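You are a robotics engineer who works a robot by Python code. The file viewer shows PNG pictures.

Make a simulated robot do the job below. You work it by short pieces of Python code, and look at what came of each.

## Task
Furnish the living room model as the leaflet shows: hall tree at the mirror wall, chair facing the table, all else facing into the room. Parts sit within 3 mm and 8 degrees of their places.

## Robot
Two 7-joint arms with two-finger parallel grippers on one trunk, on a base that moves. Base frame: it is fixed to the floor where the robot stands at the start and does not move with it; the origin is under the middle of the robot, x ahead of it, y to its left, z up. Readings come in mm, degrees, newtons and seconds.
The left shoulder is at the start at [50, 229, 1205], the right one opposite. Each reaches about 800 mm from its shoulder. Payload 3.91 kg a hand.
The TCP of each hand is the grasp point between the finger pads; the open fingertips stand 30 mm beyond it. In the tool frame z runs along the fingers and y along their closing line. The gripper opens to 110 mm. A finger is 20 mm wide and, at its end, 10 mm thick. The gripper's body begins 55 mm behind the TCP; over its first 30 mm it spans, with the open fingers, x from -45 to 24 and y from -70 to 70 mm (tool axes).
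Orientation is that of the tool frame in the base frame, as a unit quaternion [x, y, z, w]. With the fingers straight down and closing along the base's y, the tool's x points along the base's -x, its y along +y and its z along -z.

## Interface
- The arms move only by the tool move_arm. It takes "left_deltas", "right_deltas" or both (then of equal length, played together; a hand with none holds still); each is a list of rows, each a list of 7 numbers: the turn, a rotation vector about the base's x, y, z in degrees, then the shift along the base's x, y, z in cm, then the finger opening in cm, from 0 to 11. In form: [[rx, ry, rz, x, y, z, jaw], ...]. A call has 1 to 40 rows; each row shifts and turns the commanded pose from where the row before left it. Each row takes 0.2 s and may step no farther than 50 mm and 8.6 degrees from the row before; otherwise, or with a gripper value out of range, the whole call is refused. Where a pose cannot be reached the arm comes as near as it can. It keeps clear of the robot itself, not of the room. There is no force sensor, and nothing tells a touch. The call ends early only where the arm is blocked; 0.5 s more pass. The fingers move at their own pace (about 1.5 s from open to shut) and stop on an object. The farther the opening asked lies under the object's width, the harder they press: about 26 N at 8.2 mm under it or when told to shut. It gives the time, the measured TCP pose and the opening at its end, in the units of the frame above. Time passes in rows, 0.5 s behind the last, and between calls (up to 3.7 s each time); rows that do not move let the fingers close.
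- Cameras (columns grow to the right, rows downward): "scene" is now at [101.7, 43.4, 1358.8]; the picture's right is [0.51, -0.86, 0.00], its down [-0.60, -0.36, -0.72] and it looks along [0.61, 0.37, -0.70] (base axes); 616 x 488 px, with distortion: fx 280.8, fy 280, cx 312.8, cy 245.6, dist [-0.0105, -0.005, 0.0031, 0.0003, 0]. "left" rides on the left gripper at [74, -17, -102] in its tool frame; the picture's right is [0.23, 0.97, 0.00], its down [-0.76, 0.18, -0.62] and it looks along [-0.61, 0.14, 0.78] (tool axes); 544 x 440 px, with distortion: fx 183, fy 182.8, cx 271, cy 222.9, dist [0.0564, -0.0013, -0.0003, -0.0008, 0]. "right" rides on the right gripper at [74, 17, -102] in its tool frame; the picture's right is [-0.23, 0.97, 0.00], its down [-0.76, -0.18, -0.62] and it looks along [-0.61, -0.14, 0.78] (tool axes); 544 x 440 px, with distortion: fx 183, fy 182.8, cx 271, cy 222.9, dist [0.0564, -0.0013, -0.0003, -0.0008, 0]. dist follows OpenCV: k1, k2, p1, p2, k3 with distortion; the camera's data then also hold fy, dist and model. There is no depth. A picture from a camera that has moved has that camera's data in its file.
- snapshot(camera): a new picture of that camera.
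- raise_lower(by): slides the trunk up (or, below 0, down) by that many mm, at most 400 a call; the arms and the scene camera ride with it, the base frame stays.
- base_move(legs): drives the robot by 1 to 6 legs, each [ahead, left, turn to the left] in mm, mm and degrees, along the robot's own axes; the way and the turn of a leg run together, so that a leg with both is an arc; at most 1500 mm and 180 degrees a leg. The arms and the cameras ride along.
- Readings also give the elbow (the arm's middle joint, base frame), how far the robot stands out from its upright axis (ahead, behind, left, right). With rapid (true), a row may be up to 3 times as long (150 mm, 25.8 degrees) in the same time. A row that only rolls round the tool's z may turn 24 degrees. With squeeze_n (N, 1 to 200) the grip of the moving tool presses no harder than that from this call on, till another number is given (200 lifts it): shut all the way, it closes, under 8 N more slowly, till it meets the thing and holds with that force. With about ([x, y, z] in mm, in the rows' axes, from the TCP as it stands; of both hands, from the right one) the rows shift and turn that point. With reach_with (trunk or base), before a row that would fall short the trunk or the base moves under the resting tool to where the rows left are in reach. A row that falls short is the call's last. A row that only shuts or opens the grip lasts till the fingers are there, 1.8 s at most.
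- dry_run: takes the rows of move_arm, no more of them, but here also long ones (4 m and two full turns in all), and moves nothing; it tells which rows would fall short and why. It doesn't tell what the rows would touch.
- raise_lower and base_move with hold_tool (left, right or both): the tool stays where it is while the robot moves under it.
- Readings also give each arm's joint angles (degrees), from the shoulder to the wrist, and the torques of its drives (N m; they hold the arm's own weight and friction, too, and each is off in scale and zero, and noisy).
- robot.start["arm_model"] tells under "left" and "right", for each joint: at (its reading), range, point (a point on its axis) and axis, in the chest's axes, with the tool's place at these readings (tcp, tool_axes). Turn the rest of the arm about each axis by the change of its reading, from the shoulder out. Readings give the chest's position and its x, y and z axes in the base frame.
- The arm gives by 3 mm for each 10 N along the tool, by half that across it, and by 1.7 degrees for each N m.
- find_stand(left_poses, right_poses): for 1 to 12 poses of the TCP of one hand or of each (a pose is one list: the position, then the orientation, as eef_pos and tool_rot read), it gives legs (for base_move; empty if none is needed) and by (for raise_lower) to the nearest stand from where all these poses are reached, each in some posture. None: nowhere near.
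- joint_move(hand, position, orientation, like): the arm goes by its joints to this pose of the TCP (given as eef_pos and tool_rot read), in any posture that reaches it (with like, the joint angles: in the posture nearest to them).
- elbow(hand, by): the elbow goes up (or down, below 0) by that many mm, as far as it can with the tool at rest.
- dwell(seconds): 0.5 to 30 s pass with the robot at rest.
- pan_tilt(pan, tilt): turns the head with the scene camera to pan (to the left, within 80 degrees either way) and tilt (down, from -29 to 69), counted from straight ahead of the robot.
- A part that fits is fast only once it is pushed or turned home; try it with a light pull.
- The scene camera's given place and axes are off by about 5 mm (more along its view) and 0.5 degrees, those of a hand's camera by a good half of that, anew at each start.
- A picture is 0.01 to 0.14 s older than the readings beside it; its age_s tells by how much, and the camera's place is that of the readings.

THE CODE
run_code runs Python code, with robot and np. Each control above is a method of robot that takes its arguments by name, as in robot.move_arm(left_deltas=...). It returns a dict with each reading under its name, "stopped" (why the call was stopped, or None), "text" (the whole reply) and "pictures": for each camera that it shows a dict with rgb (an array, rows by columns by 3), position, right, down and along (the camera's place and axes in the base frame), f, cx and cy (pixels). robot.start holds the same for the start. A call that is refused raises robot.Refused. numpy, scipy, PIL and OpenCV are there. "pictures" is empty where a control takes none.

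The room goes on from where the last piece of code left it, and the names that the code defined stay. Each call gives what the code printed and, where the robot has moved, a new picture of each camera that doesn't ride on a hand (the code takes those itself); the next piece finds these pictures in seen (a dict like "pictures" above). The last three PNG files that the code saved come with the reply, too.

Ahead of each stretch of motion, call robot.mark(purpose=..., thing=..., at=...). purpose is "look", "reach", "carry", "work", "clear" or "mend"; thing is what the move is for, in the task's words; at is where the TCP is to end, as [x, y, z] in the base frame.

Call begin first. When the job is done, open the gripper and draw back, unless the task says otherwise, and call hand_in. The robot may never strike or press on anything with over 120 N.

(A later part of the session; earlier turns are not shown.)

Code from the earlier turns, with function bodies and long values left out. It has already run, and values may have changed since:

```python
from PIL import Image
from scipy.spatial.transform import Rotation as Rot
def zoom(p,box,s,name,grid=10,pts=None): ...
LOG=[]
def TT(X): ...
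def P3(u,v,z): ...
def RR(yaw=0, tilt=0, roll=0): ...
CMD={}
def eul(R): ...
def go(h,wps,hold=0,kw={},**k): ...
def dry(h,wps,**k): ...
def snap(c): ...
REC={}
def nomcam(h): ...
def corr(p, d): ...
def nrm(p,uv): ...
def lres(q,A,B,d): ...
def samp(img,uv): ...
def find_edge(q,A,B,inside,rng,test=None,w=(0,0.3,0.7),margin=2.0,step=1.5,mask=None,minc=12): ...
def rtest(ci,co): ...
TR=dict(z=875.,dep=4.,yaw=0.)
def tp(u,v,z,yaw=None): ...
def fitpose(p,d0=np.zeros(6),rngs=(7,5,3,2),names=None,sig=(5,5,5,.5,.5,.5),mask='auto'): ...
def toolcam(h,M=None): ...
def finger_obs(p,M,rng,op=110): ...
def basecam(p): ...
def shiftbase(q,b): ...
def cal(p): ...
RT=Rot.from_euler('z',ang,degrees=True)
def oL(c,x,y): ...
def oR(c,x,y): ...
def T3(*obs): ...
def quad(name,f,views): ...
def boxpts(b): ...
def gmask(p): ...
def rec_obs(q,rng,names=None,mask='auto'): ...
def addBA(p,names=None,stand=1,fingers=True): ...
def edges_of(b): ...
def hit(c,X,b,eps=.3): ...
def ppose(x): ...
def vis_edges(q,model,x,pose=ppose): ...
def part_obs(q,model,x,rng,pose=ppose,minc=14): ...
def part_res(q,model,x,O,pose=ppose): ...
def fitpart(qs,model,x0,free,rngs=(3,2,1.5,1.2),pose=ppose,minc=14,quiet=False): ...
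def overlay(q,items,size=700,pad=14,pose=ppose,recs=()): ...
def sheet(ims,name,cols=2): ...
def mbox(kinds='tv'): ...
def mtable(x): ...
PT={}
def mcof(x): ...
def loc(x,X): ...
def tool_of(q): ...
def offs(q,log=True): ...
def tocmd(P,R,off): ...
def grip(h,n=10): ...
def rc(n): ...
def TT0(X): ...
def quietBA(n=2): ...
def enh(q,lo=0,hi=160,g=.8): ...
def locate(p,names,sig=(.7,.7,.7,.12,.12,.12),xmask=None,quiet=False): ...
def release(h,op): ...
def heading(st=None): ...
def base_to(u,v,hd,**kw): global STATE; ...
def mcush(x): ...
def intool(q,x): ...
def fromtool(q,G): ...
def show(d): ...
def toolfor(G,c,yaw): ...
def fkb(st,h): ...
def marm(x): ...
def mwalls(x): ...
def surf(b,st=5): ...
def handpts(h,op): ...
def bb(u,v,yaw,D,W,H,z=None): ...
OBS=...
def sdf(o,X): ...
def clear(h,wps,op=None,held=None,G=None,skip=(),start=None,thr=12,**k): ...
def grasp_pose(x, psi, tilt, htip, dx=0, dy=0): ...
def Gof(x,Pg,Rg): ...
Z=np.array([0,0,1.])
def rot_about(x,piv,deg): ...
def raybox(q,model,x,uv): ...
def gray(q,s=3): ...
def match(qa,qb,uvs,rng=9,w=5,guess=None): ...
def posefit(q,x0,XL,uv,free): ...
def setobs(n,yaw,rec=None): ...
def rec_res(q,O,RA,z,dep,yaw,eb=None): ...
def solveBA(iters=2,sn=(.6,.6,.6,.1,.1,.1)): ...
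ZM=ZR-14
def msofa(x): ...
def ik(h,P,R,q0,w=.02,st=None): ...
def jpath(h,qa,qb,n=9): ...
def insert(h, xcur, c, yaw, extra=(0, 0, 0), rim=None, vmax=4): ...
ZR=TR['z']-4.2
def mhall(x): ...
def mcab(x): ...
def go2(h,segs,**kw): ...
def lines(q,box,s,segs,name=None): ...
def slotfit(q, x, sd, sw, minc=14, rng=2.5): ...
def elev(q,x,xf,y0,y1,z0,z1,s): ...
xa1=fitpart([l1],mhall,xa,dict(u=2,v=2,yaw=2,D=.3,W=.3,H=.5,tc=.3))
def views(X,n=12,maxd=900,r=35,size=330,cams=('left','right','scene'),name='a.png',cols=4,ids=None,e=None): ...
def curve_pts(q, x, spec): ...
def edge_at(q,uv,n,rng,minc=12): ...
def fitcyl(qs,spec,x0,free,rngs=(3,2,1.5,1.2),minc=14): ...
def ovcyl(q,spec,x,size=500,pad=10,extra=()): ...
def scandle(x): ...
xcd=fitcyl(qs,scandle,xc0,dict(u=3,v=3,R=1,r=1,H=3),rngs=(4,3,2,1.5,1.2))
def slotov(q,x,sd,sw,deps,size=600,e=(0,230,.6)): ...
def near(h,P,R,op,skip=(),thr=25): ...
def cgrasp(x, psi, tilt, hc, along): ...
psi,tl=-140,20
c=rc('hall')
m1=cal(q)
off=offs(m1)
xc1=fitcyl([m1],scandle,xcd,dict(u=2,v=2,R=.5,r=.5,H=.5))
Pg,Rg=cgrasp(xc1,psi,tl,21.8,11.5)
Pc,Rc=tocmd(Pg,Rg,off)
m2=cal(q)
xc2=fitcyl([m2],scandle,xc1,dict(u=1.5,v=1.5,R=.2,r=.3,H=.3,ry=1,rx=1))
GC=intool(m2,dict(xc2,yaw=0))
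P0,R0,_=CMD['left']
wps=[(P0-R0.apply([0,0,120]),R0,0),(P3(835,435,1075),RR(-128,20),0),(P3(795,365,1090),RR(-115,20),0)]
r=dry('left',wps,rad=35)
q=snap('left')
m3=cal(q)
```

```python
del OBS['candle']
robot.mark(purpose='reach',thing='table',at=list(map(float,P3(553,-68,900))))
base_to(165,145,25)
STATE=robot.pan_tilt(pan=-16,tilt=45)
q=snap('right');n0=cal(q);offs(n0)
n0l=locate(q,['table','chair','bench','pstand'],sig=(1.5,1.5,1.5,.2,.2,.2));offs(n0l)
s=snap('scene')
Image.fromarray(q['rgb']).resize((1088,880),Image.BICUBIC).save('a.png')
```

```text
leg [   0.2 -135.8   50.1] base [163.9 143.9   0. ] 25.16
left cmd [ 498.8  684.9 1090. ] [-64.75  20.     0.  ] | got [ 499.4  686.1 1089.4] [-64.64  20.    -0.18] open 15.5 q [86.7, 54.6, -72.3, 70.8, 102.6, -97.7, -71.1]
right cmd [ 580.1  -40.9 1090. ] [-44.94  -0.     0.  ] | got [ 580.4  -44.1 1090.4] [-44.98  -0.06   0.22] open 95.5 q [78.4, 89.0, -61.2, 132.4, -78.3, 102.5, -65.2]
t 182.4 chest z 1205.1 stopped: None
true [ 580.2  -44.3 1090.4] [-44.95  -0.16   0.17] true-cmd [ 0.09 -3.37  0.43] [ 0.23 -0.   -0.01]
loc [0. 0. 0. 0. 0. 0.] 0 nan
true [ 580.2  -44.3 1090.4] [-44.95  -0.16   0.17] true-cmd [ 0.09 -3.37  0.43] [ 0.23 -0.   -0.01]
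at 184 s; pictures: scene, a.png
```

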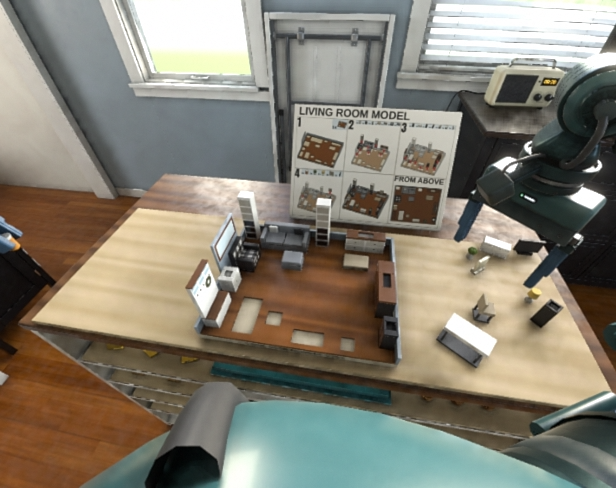

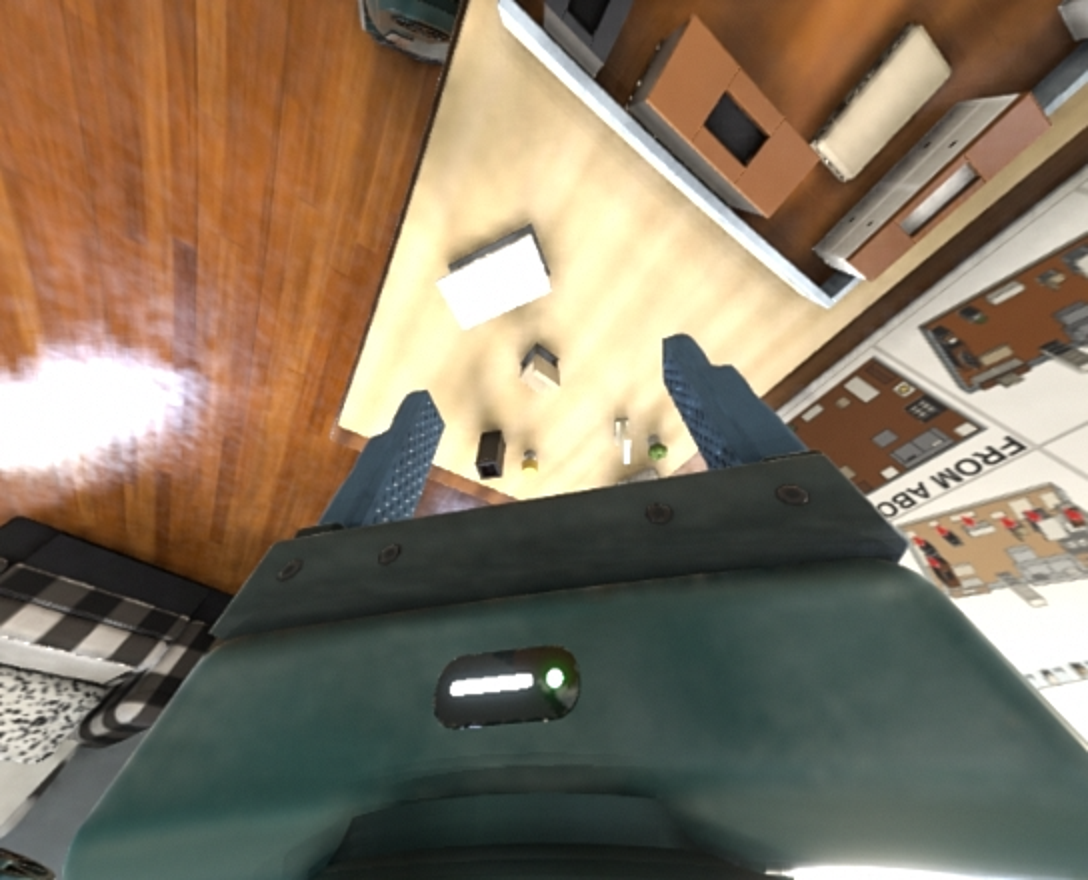

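```python
views((552.7,-68.3,875),n=12,r=60,size=440,cols=4,name='a.png',e=(0,255,.7))
views((624,-119,878),n=12,r=42,size=440,cols=4,name='b.png',e=(0,255,.7))
```

```text
[(30, np.float64(0.49)), (29, np.float64(0.62)), (64, np.float64(0.84)), (9, np.float64(0.86)), (62, np.float64(0.88)), (8, np.float64(1.02)), (15, np.float64(1.35)), (21, np.float64(1.62)), (72, np.float64(1.65)), (33, np.float64(1.65)), (19, np.float64(1.66)), (17, np.float64(1.74)), (73, np.float64(1.82)), (25, np.float64(1.82)), (20, np.float64(1.82)), (18, np.float64(1.82)), (58, np.float64(1.82)), (16, np.float64(1.82)), (63, np.float64(1.82)), (50, np.float64(1.82)), (48, np.float64(1.82)), (35, np.float64(1.82)), (34, np.float64(1.83)), (13, np.float64(1.92)), (7, np.float64(1.92)), (3, np.float64(1.92)), (5, np.float64(2.09)), (0, np.float64(2.24)), (2, np.float64(2.34)), (1, np.float64(2.42))]
[(14, np.float64(0.76)), (64, np.float64(0.98)), (62, np.float64(1.02)), (12, np.float64(1.05)), (15, np.float64(1.57)), (22, np.float64(1.72)), (72, np.float64(1.91)), (33, np.float64(1.91)), (73, np.float64(1.97)), (25, np.float64(1.97)), (20, np.float64(1.97)), (18, np.float64(1.97)), (16, np.float64(1.97)), (58, np.float64(1.98)), (34, np.float64(1.98)), (63, np.float64(1.98)), (50, np.float64(1.98)), (48, np.float64(1.98)), (35, np.float64(1.98)), (13, np.float64(2.09)), (7, np.float64(2.09)), (3, np.float64(2.09)), (5, np.float64(2.36)), (0, np.float64(2.37)), (2, np.float64(2.63)), (71, np.float64(3.66))]
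at 184 s; pictures: a.png, b.png
```

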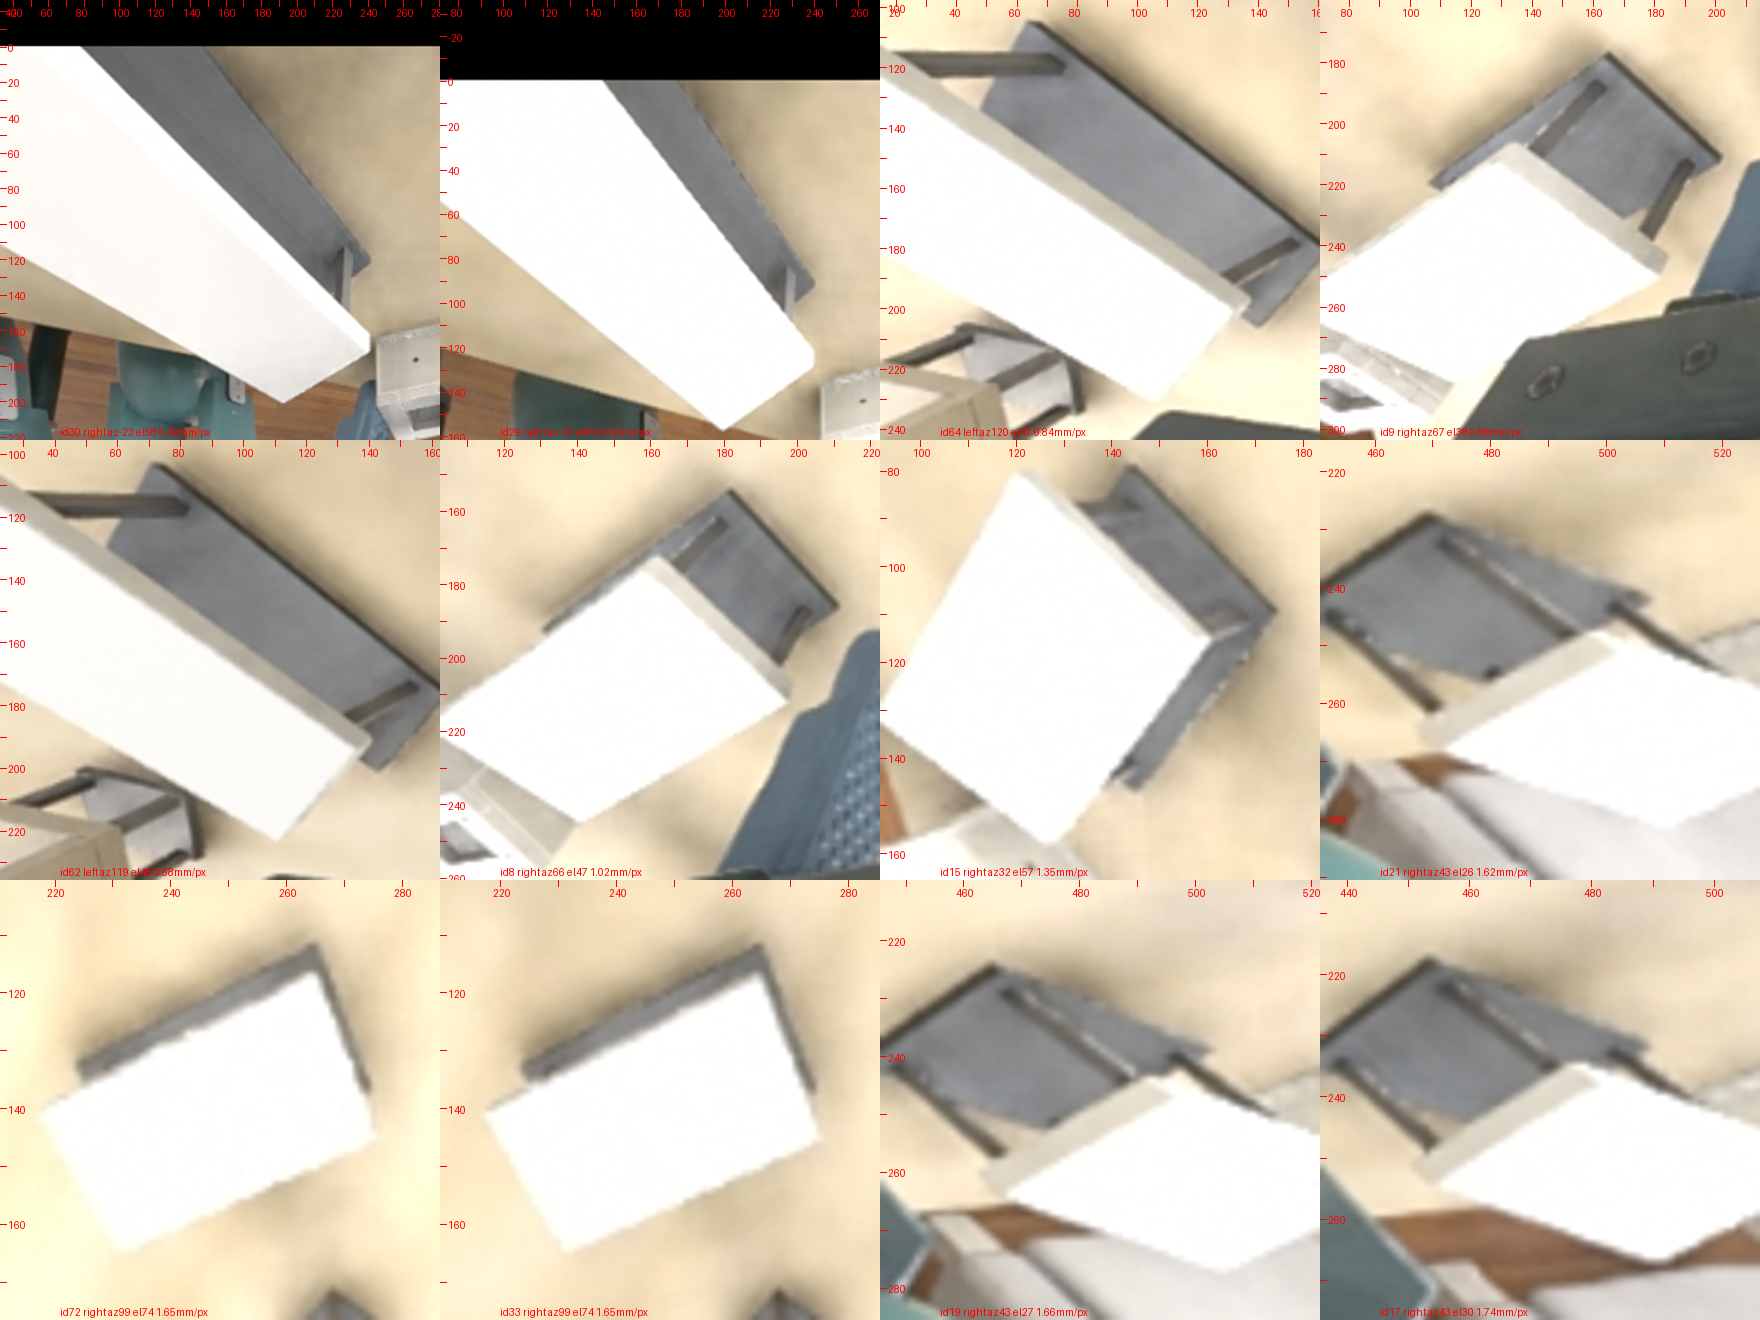

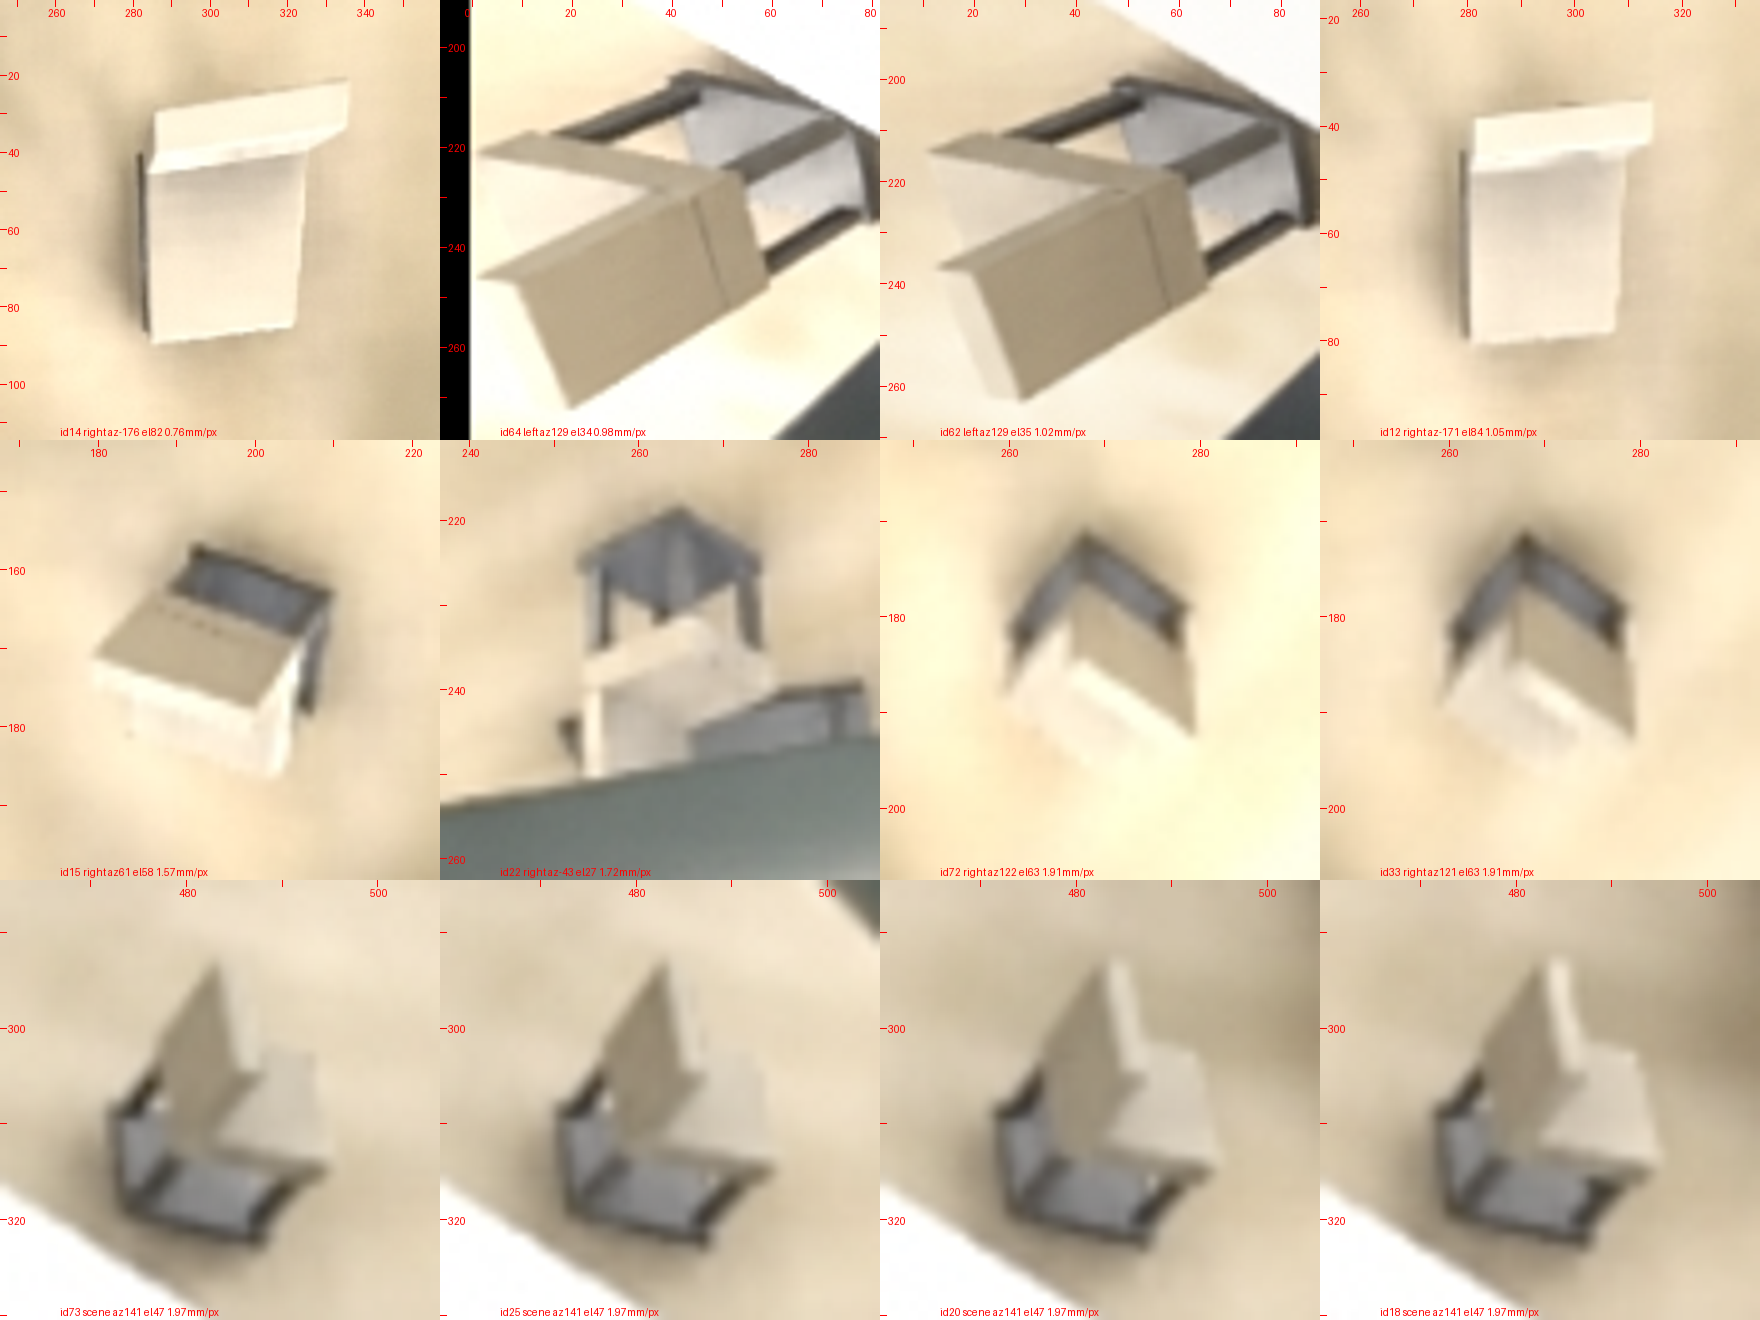

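```python
xT=dict(PT['table'],z=ZM,H=49.3)
qs=[cal(LOG[i]) for i in(64,62,9,8,15,72,29)]
xT=fitpart(qs,mtable,xT,dict(u=2,v=2,yaw=2,D=1,W=1,H=1,t=1,D2=1,W2=1,t2=1))
sheet([overlay(q,[(mtable,xT)],size=500) for q in qs[:6]],'a.png',3)
tilt=-12
Pg,Rg=grasp_pose(xT,xT['yaw'],tilt,xT['H']-19);Ph=Pg+34*Z;print(TT(Pg),eul(Rg))
c=rc('table');xp=dict(xT,u=c[0],v=c[1],z=ZR,yaw=-90);Pp,Rp=grasp_pose(xp,-90,tilt,xT['H']-19)
print(near('right',Pp,Rp,92,thr=45))
offR=(RT.apply([-.3,-2.8,.5]),Rot.identity())
wps=[(tocmd(Ph,Rg,offR)[0],Rg,98)]
clear('right',wps,thr=30);r=dry('right',wps+[(Pg,Rg,90),(Pg+80*Z,Rg,90),(Pp+60*Z,Rp,90),(Pp,Rp,90)])
```

```text
{'u': (550.8, 0.0), 'v': (-67.6, 0.1), 'yaw': (-35.1, 0.1), 'D': (39.6, 0.1), 'W': (77.9, 0.1), 'H': (50.1, 0.1), 't': (7.6, 0.2), 'D2': (35.3, 0.2), 'W2': (78.4, 0.2), 't2': (3.9, 0.3)} [(106, 0.16), (124, 0.26), (108, 0.21), (150, 0.33), (152, 0.57), (86, 0.23), (83, 0.14)]
[555.9 -71.2 910.7] [-35.08 -12.     0.  ]
{('finger', 'mat'): 43.1, ('finger', 'floor'): 24.9, ('finger', 'side'): 32.8, ('finger', 'hallseat'): 35.8, ('cam', 'hall'): 36.7}
6 rows; near: {('finger', 'table'): (15.2, 6)}
19 every row is in reach
at 184 s; pictures: scene, a.png
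```

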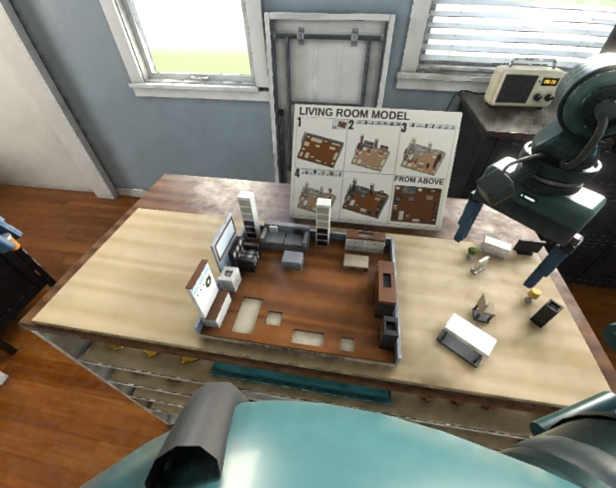

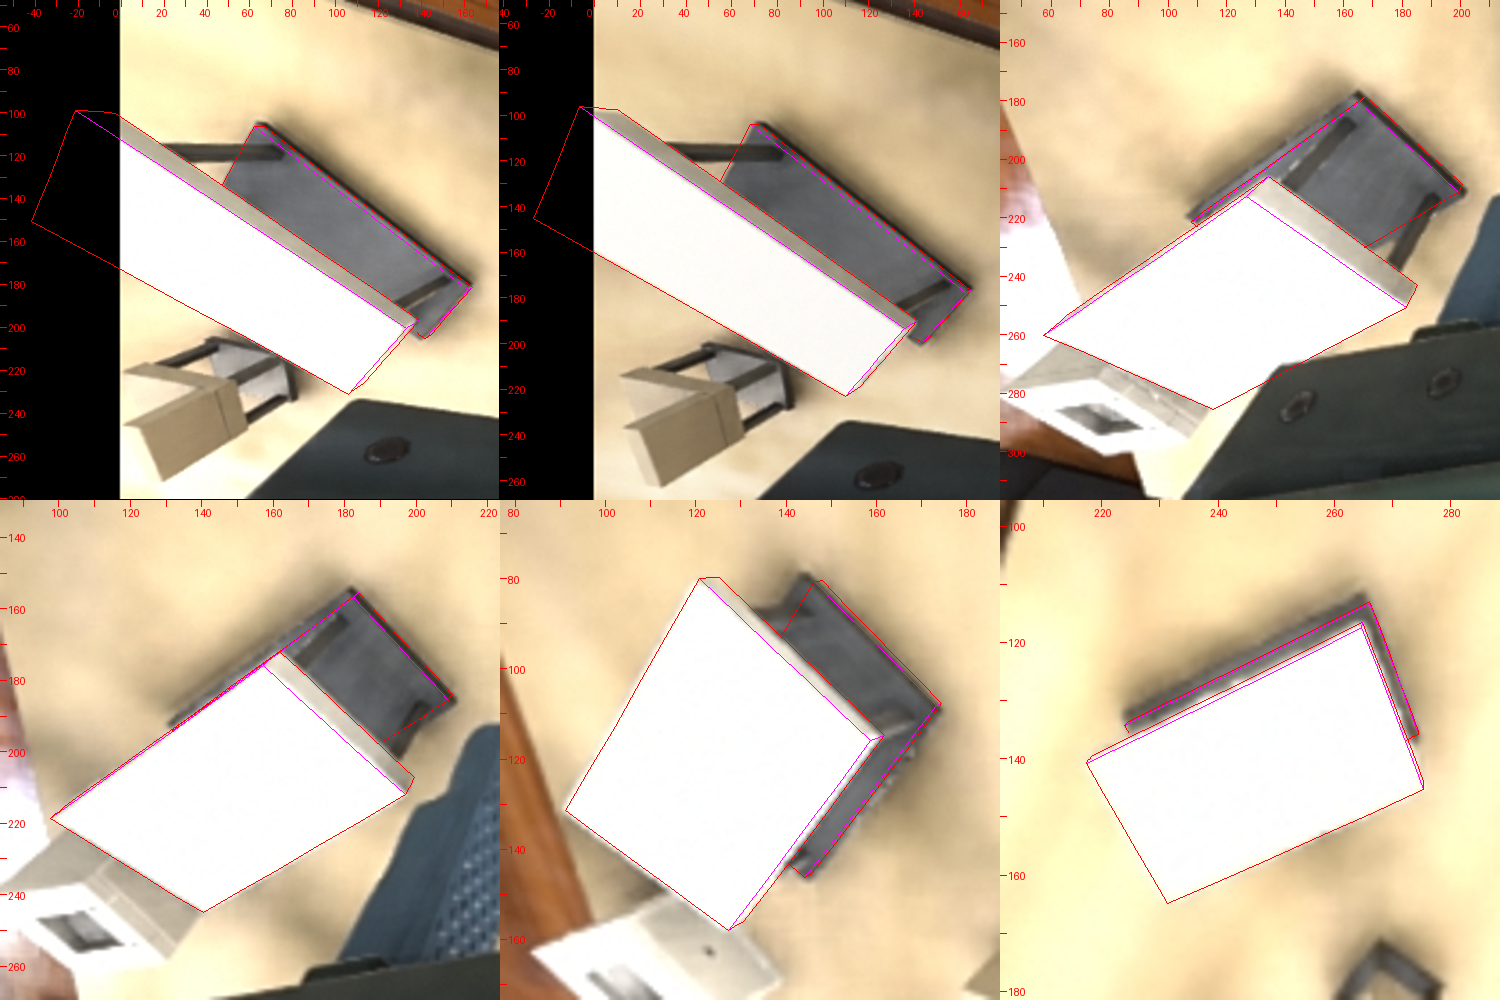

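```python
xT=fitpart(qs,mtable,dict(xT,D2=39.6,W2=77.8,t2=2.5),dict(u=2,v=2,yaw=2,D=.5,W=.5,H=1,t=1,D2=.5,W2=.5,t2=.7),rngs=(2,1.5,1.2))
Pg,Rg=grasp_pose(xT,xT['yaw'],tilt,xT['H']-19);Ph=Pg+34*Z
robot.mark(purpose='reach',thing='table',at=list(map(float,Pg)))
go('right',[(tocmd(Ph,Rg,offR)[0],Rg,98)])
q=snap('right');n1=cal(q);off=offs(n1)
xT1=fitpart([n1],mtable,xT,dict(u=2,v=2,yaw=2,D=.3,W=.3,H=.3,D2=.3,W2=.3))
sheet([overlay(n1,[(mtable,xT1)]),Image.fromarray(q['rgb']).resize((870,704))],'a.png')
```

```text
{'u': (550.8, 0.0), 'v': (-67.5, 0.0), 'yaw': (-35.1, 0.1), 'D': (39.5, 0.1), 'W': (77.8, 0.1), 'H': (50.2, 0.1), 't': (7.7, 0.2), 'D2': (39.7, 0.2), 'W2': (78.2, 0.2), 't2': (4.0, 0.2)} [(104, 0.16), (122, 0.34), (146, 0.22), (149, 0.33), (157, 0.56), (111, 0.3), (92, 0.11)]
right cmd [556.2 -68.3 944.3] [-35.12 -12.    -0.  ] | got [556.8 -72.2 943.3] [-35.32 -11.93   0.21] open 98.2 q [59.9, 97.8, -78.9, 129.8, -86.8, 72.4, -89.4]
t 185.5 chest z 1205.1 stopped: None
true [555.9 -72.3 944.1] [-35.34 -11.94   0.19] true-cmd [-0.31 -4.01 -0.19] [ 0.11 -0.16 -0.26]
{'u': (550.1, 0.1), 'v': (-67.5, 0.1), 'yaw': (-35.2, 0.2), 'D': (39.8, 0.2), 'W': (78.2, 0.2), 'H': (50.4, 0.3), 'D2': (39.6, 0.3), 'W2': (78.2, 0.3)} [(125, 0.2)]
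at 185 s; pictures: scene, a.png
```

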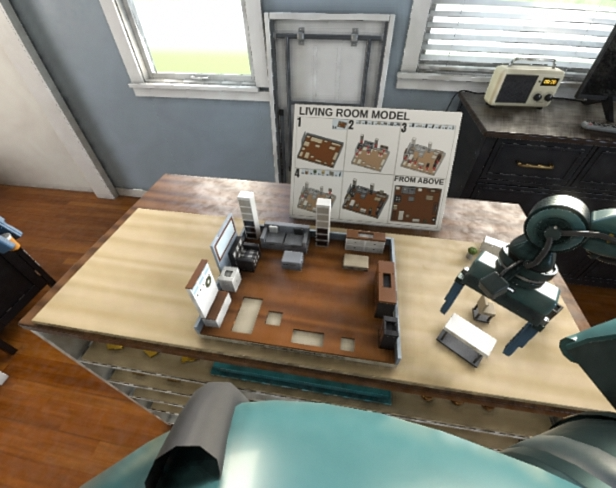

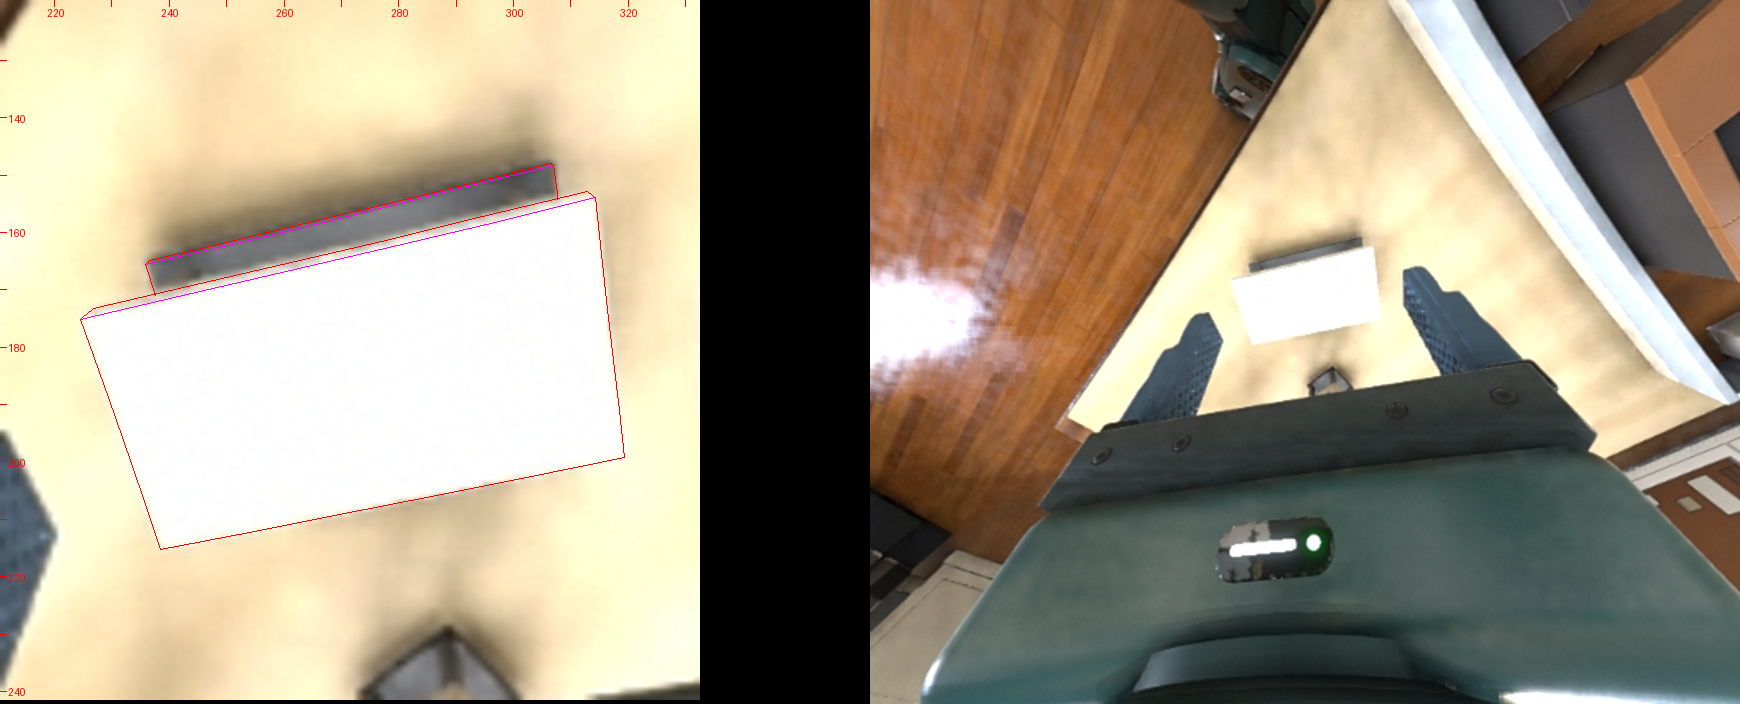

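```python
PT['table']=xT1;OBS['table'].update({k:xT1[k] for k in 'u v yaw D W H'.split()})
Pg,Rg=cgrasp(xT1,xT1['yaw'],tilt,xT1['H']-4,17)
Pc,Rc=tocmd(Pg,Rg,off)
robot.mark(purpose='reach',thing='table',at=list(map(float,Pg)))
go('right',[(Pc,Rc,90)],vmax=20)
grip('right',22)
q=snap('right');n2=cal(q);off2=offs(n2)
xg=fitpart([n2],mtable,xT1,dict(u=1.5,v=1.5,yaw=1,ry=.5,rx=.3,D=.2,W=.2,H=.3,D2=.2,W2=.2),minc=10)
G=intool(n2,xg);print(G[0].round(2),intool(n2,xT1)[0].round(2))
sheet([overlay(n2,[(mtable,xg)]),Image.fromarray(q['rgb']).resize((870,704))],'a.png')
c=rc('table');offR=(RT.apply([-.3,-3,.5]),Rot.identity())
Pt,Rt=toolfor(G,[c[0],c[1],TR['z']+6.5],-90);Pt,Rt=tocmd(Pt,Rt,offR);print(TT(Pt),eul(Rt))
P0,R0,_=CMD['right']
wps=[(P0+60*Z,R0,0),(P3(548,20,1015),RR(-55,tilt),0),(P3(545,130,1018),RR(-78,tilt),0),(Pt+36*Z+RT.apply([0,-15,0]),Rt,0),(Pt,Rt,0)]
clear('right',wps,op=78,held='table',G=G,thr=35,rad=30,v0=.15)
r=dry('right',wps,rad=30)
```

```text
right cmd [552.6 -65.  909.5] [-34.94 -12.06  -0.19] | got [551.9 -68.5 910.3] [-34.89 -12.32  -0.16] open 90.2 q [56.2, 94.8, -82.0, 128.0, -91.1, 67.6, -88.8]
t 186.7 chest z 1205.1 stopped: None
right cmd [552.6 -65.  909.5] [-34.94 -12.06  -0.19] | got [551.9 -68.5 910.2] [-34.89 -12.32  -0.16] open 77.3 q [56.2, 94.8, -82.0, 128.0, -91.1, 67.6, -88.7]
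t 187.5 chest z 1205.1 stopped: None
true [552.4 -68.5 910.1] [-34.87 -12.34  -0.12] true-cmd [-0.25 -3.46  0.54] [0.21 0.19 0.05]
{'u': (550.1, 0.2), 'v': (-67.2, 0.2), 'yaw': (-35.1, 0.2), 'ry': (0.2, 0.3), 'rx': (-0.0, 0.3), 'D': (39.8, 0.1), 'W': (78.2, 0.2), 'H': (50.5, 0.3), 'D2': (39.6, 0.2), 'W2': (78.2, 0.2)} [(84, 0.17)]
[-10.24  -0.11  59.03] [-10.41  -0.35  58.99]
[545.  343.5 934.3] [-89.79 -12.17  -0.1 ]
16 rows; near: {('finger', 'mat'): (29.7, 1), ('held', 'mat'): (1.3, 1), ('held', 'tvstand'): (25.7, 6), ('held', 'endt'): (31.4, 6), ('held', 'floor'): (6.0, 16), ('held', 'side'): (21.6, 16), ('held', 'hallseat'): (21.3, 16), ('finger', 'side'): (25.8, 16), ('finger', 'hallseat'): (30.6, 16), ('finger', 'floor'): (34.3, 16)}
15 every row is in reach
at 188 s; pictures: scene, a.png
```

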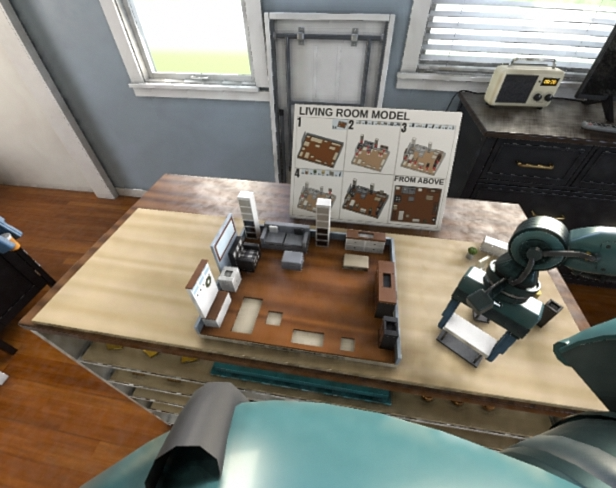

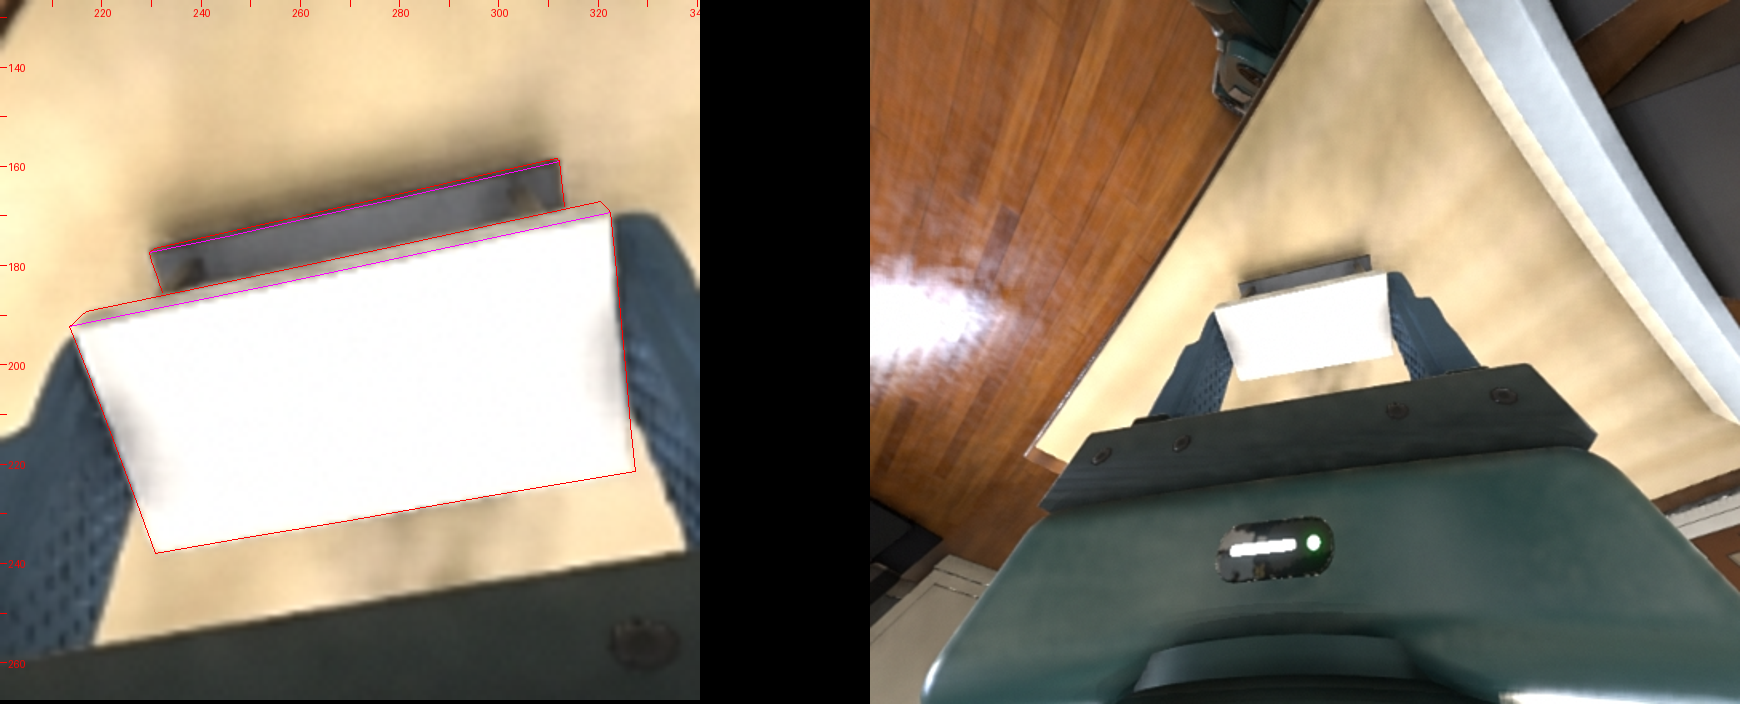

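```python
robot.mark(purpose='carry',thing='table',at=list(map(float,Pt-10*Z)))
go('right',wps,rad=30,v0=.15)
q=snap('right');n3=locate(q,['chair','bench','pstand'],sig=(1,1,1,.12,.12,.12));offs(n3);offs(cal(q))
print(match(n2,n3,[(214,192),(322,170),(231,177),(312,160)],rng=4,w=3).round(2))
xh=dict(xg,**fromtool(n3,G));show(xh)
sheet([overlay(n3,[(mtable,xh)],recs=['table','chair']),Image.fromarray(q['rgb']).resize((870,704))],'a.png')
```

```text
right cmd [545.  343.5 934.3] [-89.79 -12.17  -0.1 ] | got [544.  339.6 934. ] [-89.91 -12.47  -0.13] open 77.3 q [70.3, 19.2, -82.7, 99.7, -111.1, 81.4, 13.9]
t 191.1 chest z 1205.3 stopped: None
loc [ 0.84  0.05 -0.48 -0.01  0.03  0.  ] 9 0.71
true [545.1 339.5 934.9] [-89.82 -12.45  -0.09] true-cmd [ 0.19 -4.    0.62] [ 0.29 -0.   -0.04]
true [544.2 339.5 934.5] [-89.84 -12.46  -0.12] true-cmd [-0.75 -3.95  0.2 ] [ 0.3   0.02 -0.05]
[[ 0.67 -4.    0.25]
 [ 0.33  0.33  0.8 ]
 [-4.   -3.33  0.91]
 [-0.67 -3.    0.81]]
{'u': 544.93, 'v': 342.21, 'z': 875.05, 'yaw': -90.04, 'D': 39.8, 'W': 78.21, 'H': 50.46, 't': 7.65, 'D2': 39.59, 'W2': 78.22, 't2': 4.01, 'ry': 0.29, 'rx': 0.0}
at 191 s; pictures: scene, a.png
```

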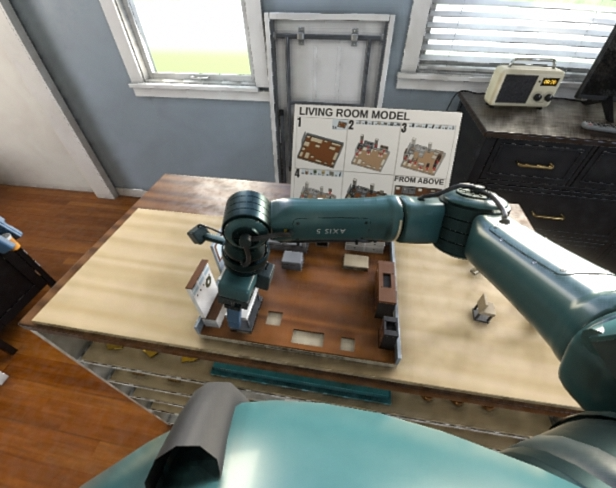

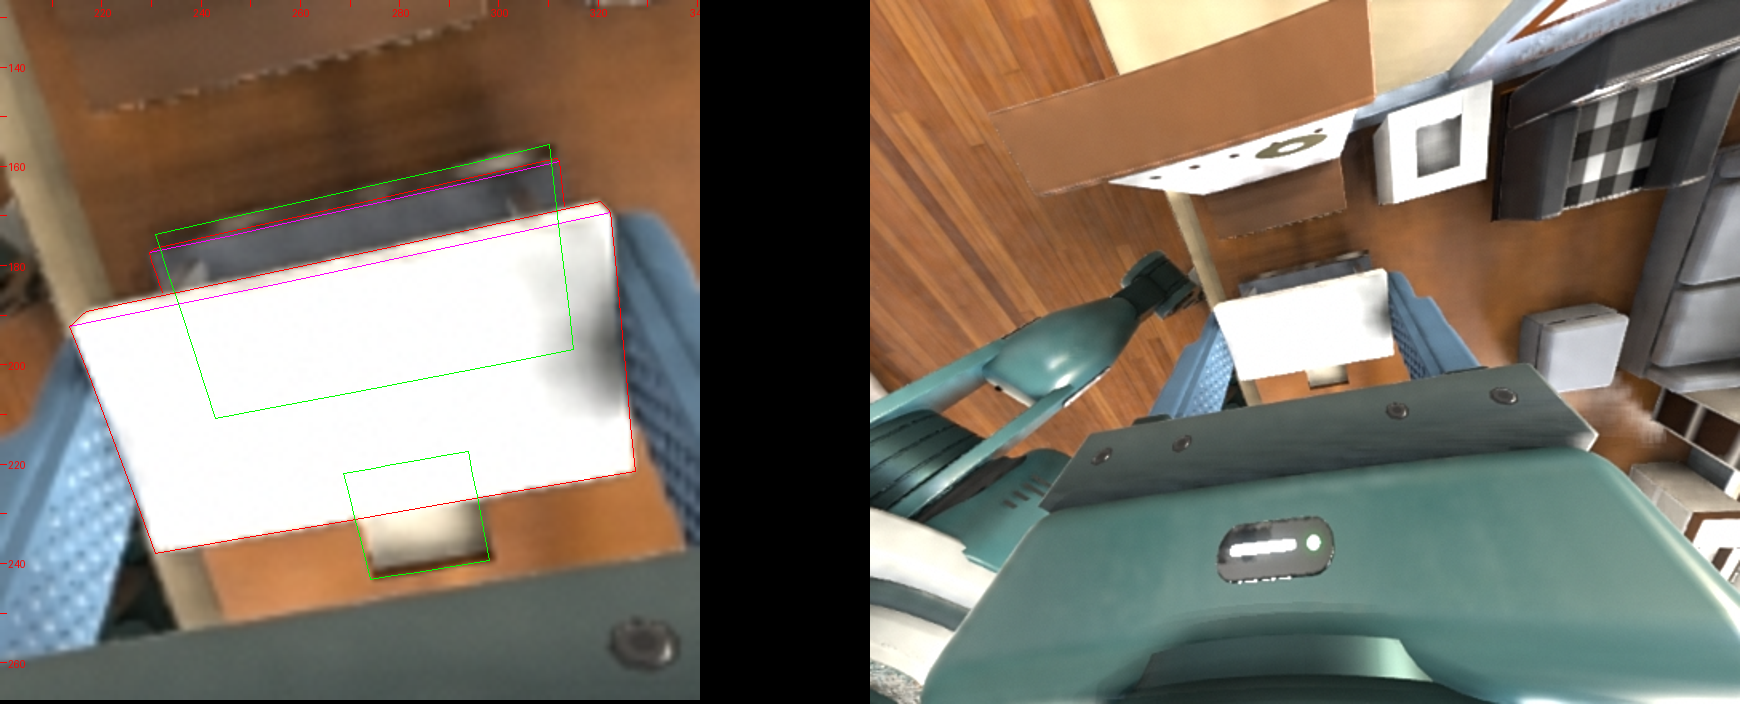

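```python
n3c=cal(q)
xh=dict(xg,**fromtool(n3c,G));show(xh)
ch=rc('hall');xhall=dict(xa1,u=ch[0],v=ch[1],z=ZR,yaw=-90)
xx=fitpart([n3c],mhall,xhall,dict(u=2,v=2,yaw=1,ry=.3));print(ch)
show(PT['side']);cs=rc('side');xsd=dict(PT['side'],u=cs[0],v=cs[1],z=ZR,yaw=-90)
xx2=fitpart([n3c],mbox('tvb'),xsd,dict(u=2,v=2,yaw=1));print(cs)
u0,u1,v0,v1=REC['chair'];z=TR['z'];U0,U1,V0,V1=REC['table']
sg=[((u0,v0,z),(u1,v0,z),(0,255,0)),((u0,v0,z),(u0,v1,z),(0,255,0)),((u1,v0,z),(u1,v1,z),(0,255,0))]
sg2=[((U0,V1,z),(U1,V1,z),(0,255,0)),((U0,V0,z),(U0,V1,z),(0,255,0)),((U1,V0,z),(U1,V1,z),(0,255,0))]
sheet([lines(n3c,(260,215,310,255),14,sg),lines(enh(n3c,0,160,.8),(222,148,322,198),9,sg2),overlay(n3c,[(mbox('tvb'),xsd)],size=560),overlay(n3c,[(mhall,xhall)],size=560)],'a.png')
```

```text
{'u': 543.96, 'v': 342.27, 'z': 874.64, 'yaw': -90.05, 'D': 39.8, 'W': 78.21, 'H': 50.46, 't': 7.65, 'D2': 39.59, 'W2': 78.22, 't2': 4.01, 'ry': 0.3, 'rx': -0.02}
{'u': (540.6, 0.1), 'v': (401.2, 0.1), 'yaw': (-89.7, 0.1), 'ry': (-0.3, 0.1)} [(141, 0.18)]
[540.4217748  401.04759402 864.13617642]
{'u': 506.48, 'v': -145.07, 'z': 850.33, 'yaw': 34.54, 'D': 30.1, 'W': 36.59, 'H': 41.14}
{'u': (610.6, 0.1), 'v': (400.3, 0.1), 'yaw': (-90.1, 0.3)} [(110, 0.22)]
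[610.56203559 400.0912309  864.13617642]
at 191 s; pictures: a.png
```

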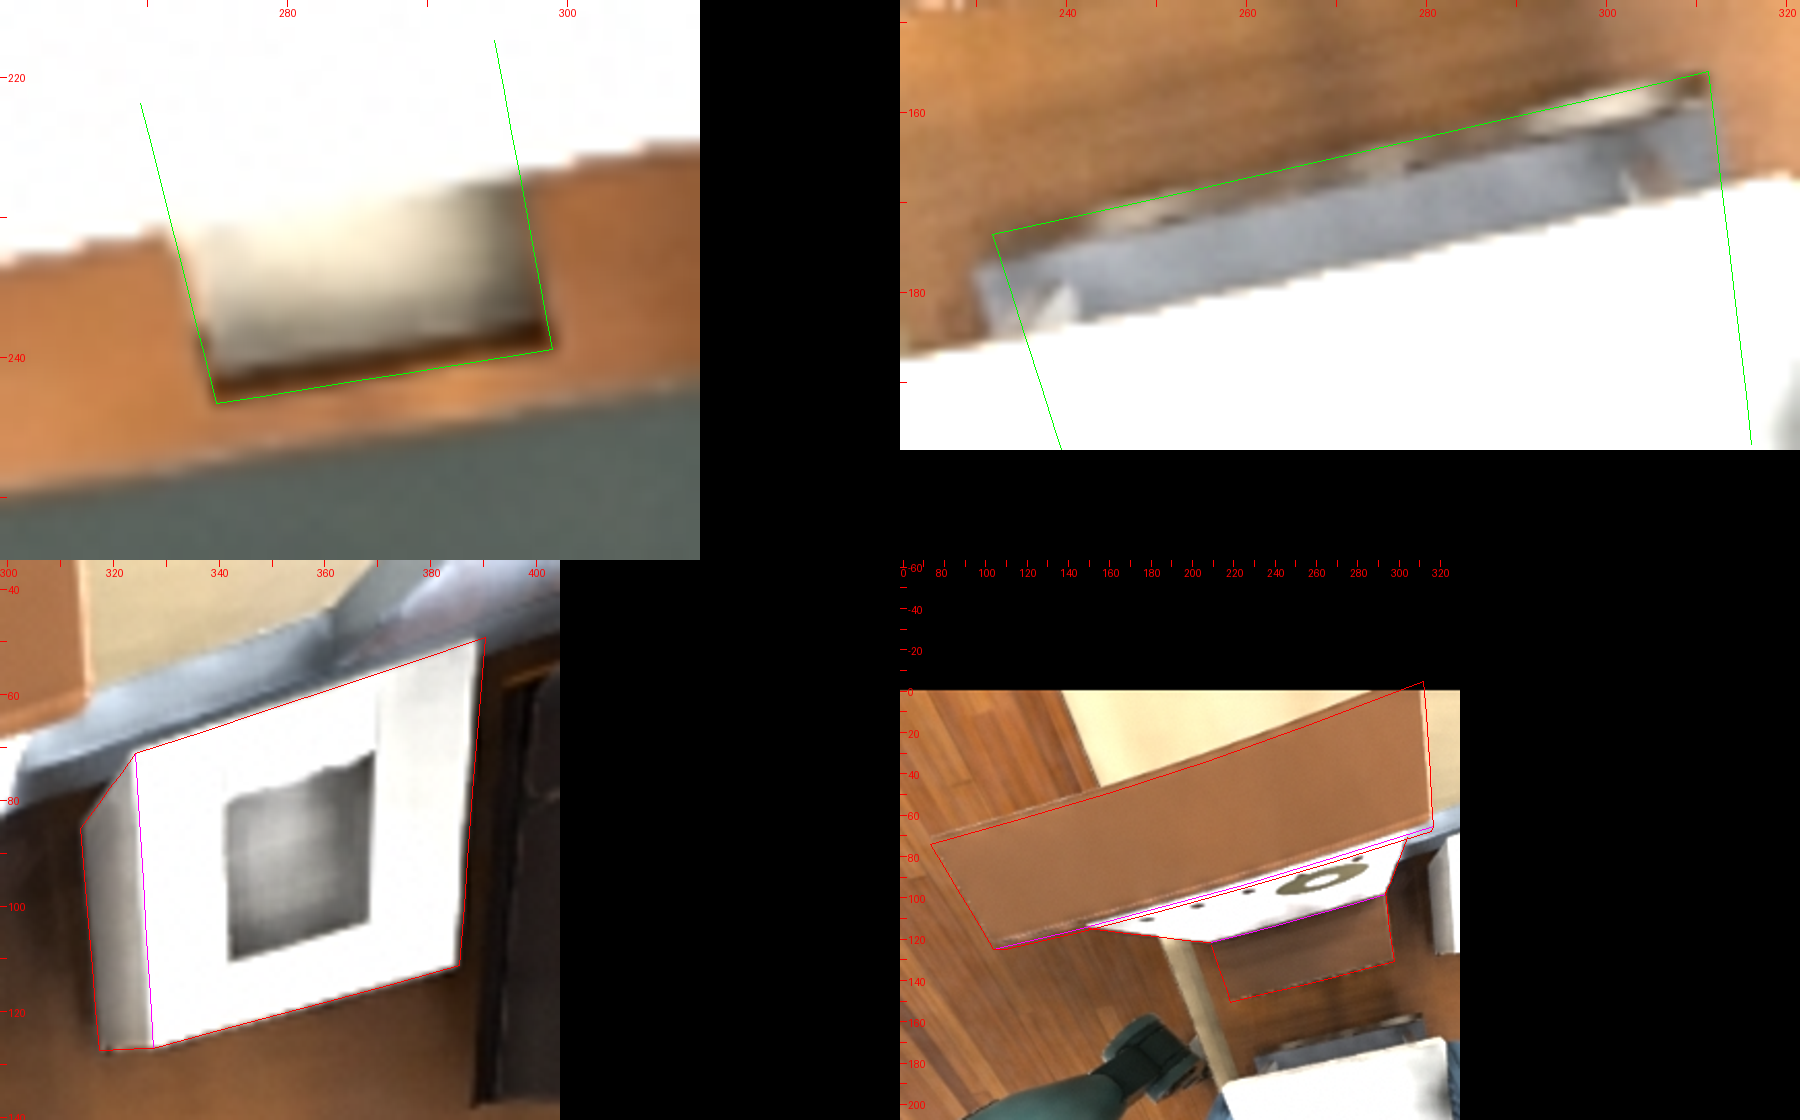

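```python
insert('right',xh,[c[0],c[1],ZR],-90,extra=(0,.1,-.6),rim=7,vmax=3.5)
q=snap('right');n4=cal(q);offs(n4)
print(match(n3c,n4,[(214,192),(322,170),(231,237),(327,221)],rng=4,w=3).round(2))
xh2=dict(xg,**fromtool(n4,G));show(xh2)
xx2=fitpart([n4],mbox('tvb'),xsd,dict(u=2,v=2,yaw=1))
sheet([overlay(n4,[(mtable,xh2)],recs=['table','chair']),lines(enh(n4,0,160,.8),(222,148,322,198),9,sg2)],'a.png')
```

```text
move [  0.48   0.74 -11.02] yaw 0.05
right cmd [545.4 344.2 923.3] [-89.74 -12.17  -0.1 ] | got [545.1 340.4 925. ] [-89.93 -12.49  -0.29] open 77.3 q [69.4, 19.0, -83.4, 98.7, -112.0, 80.4, 13.4]
t 192.6 chest z 1205.3 stopped: None
true [545.  340.  923.9] [-89.94 -12.53  -0.22] true-cmd [-0.38 -4.25  0.68] [ 0.36  0.12 -0.17]
[[ 2.    2.    0.88]
 [ 0.    0.    1.  ]
 [ 0.67 -2.67  0.94]
 [ 0.    0.    1.  ]]
{'u': 544.71, 'v': 342.77, 'z': 864.1, 'yaw': -90.12, 'D': 39.8, 'W': 78.21, 'H': 50.46, 't': 7.65, 'D2': 39.59, 'W2': 78.22, 't2': 4.01, 'ry': 0.36, 'rx': -0.13}
{'u': (610.0, 0.1), 'v': (399.8, 0.1), 'yaw': (-90.0, 0.2)} [(117, 0.22)]
at 193 s; pictures: scene, a.png
```

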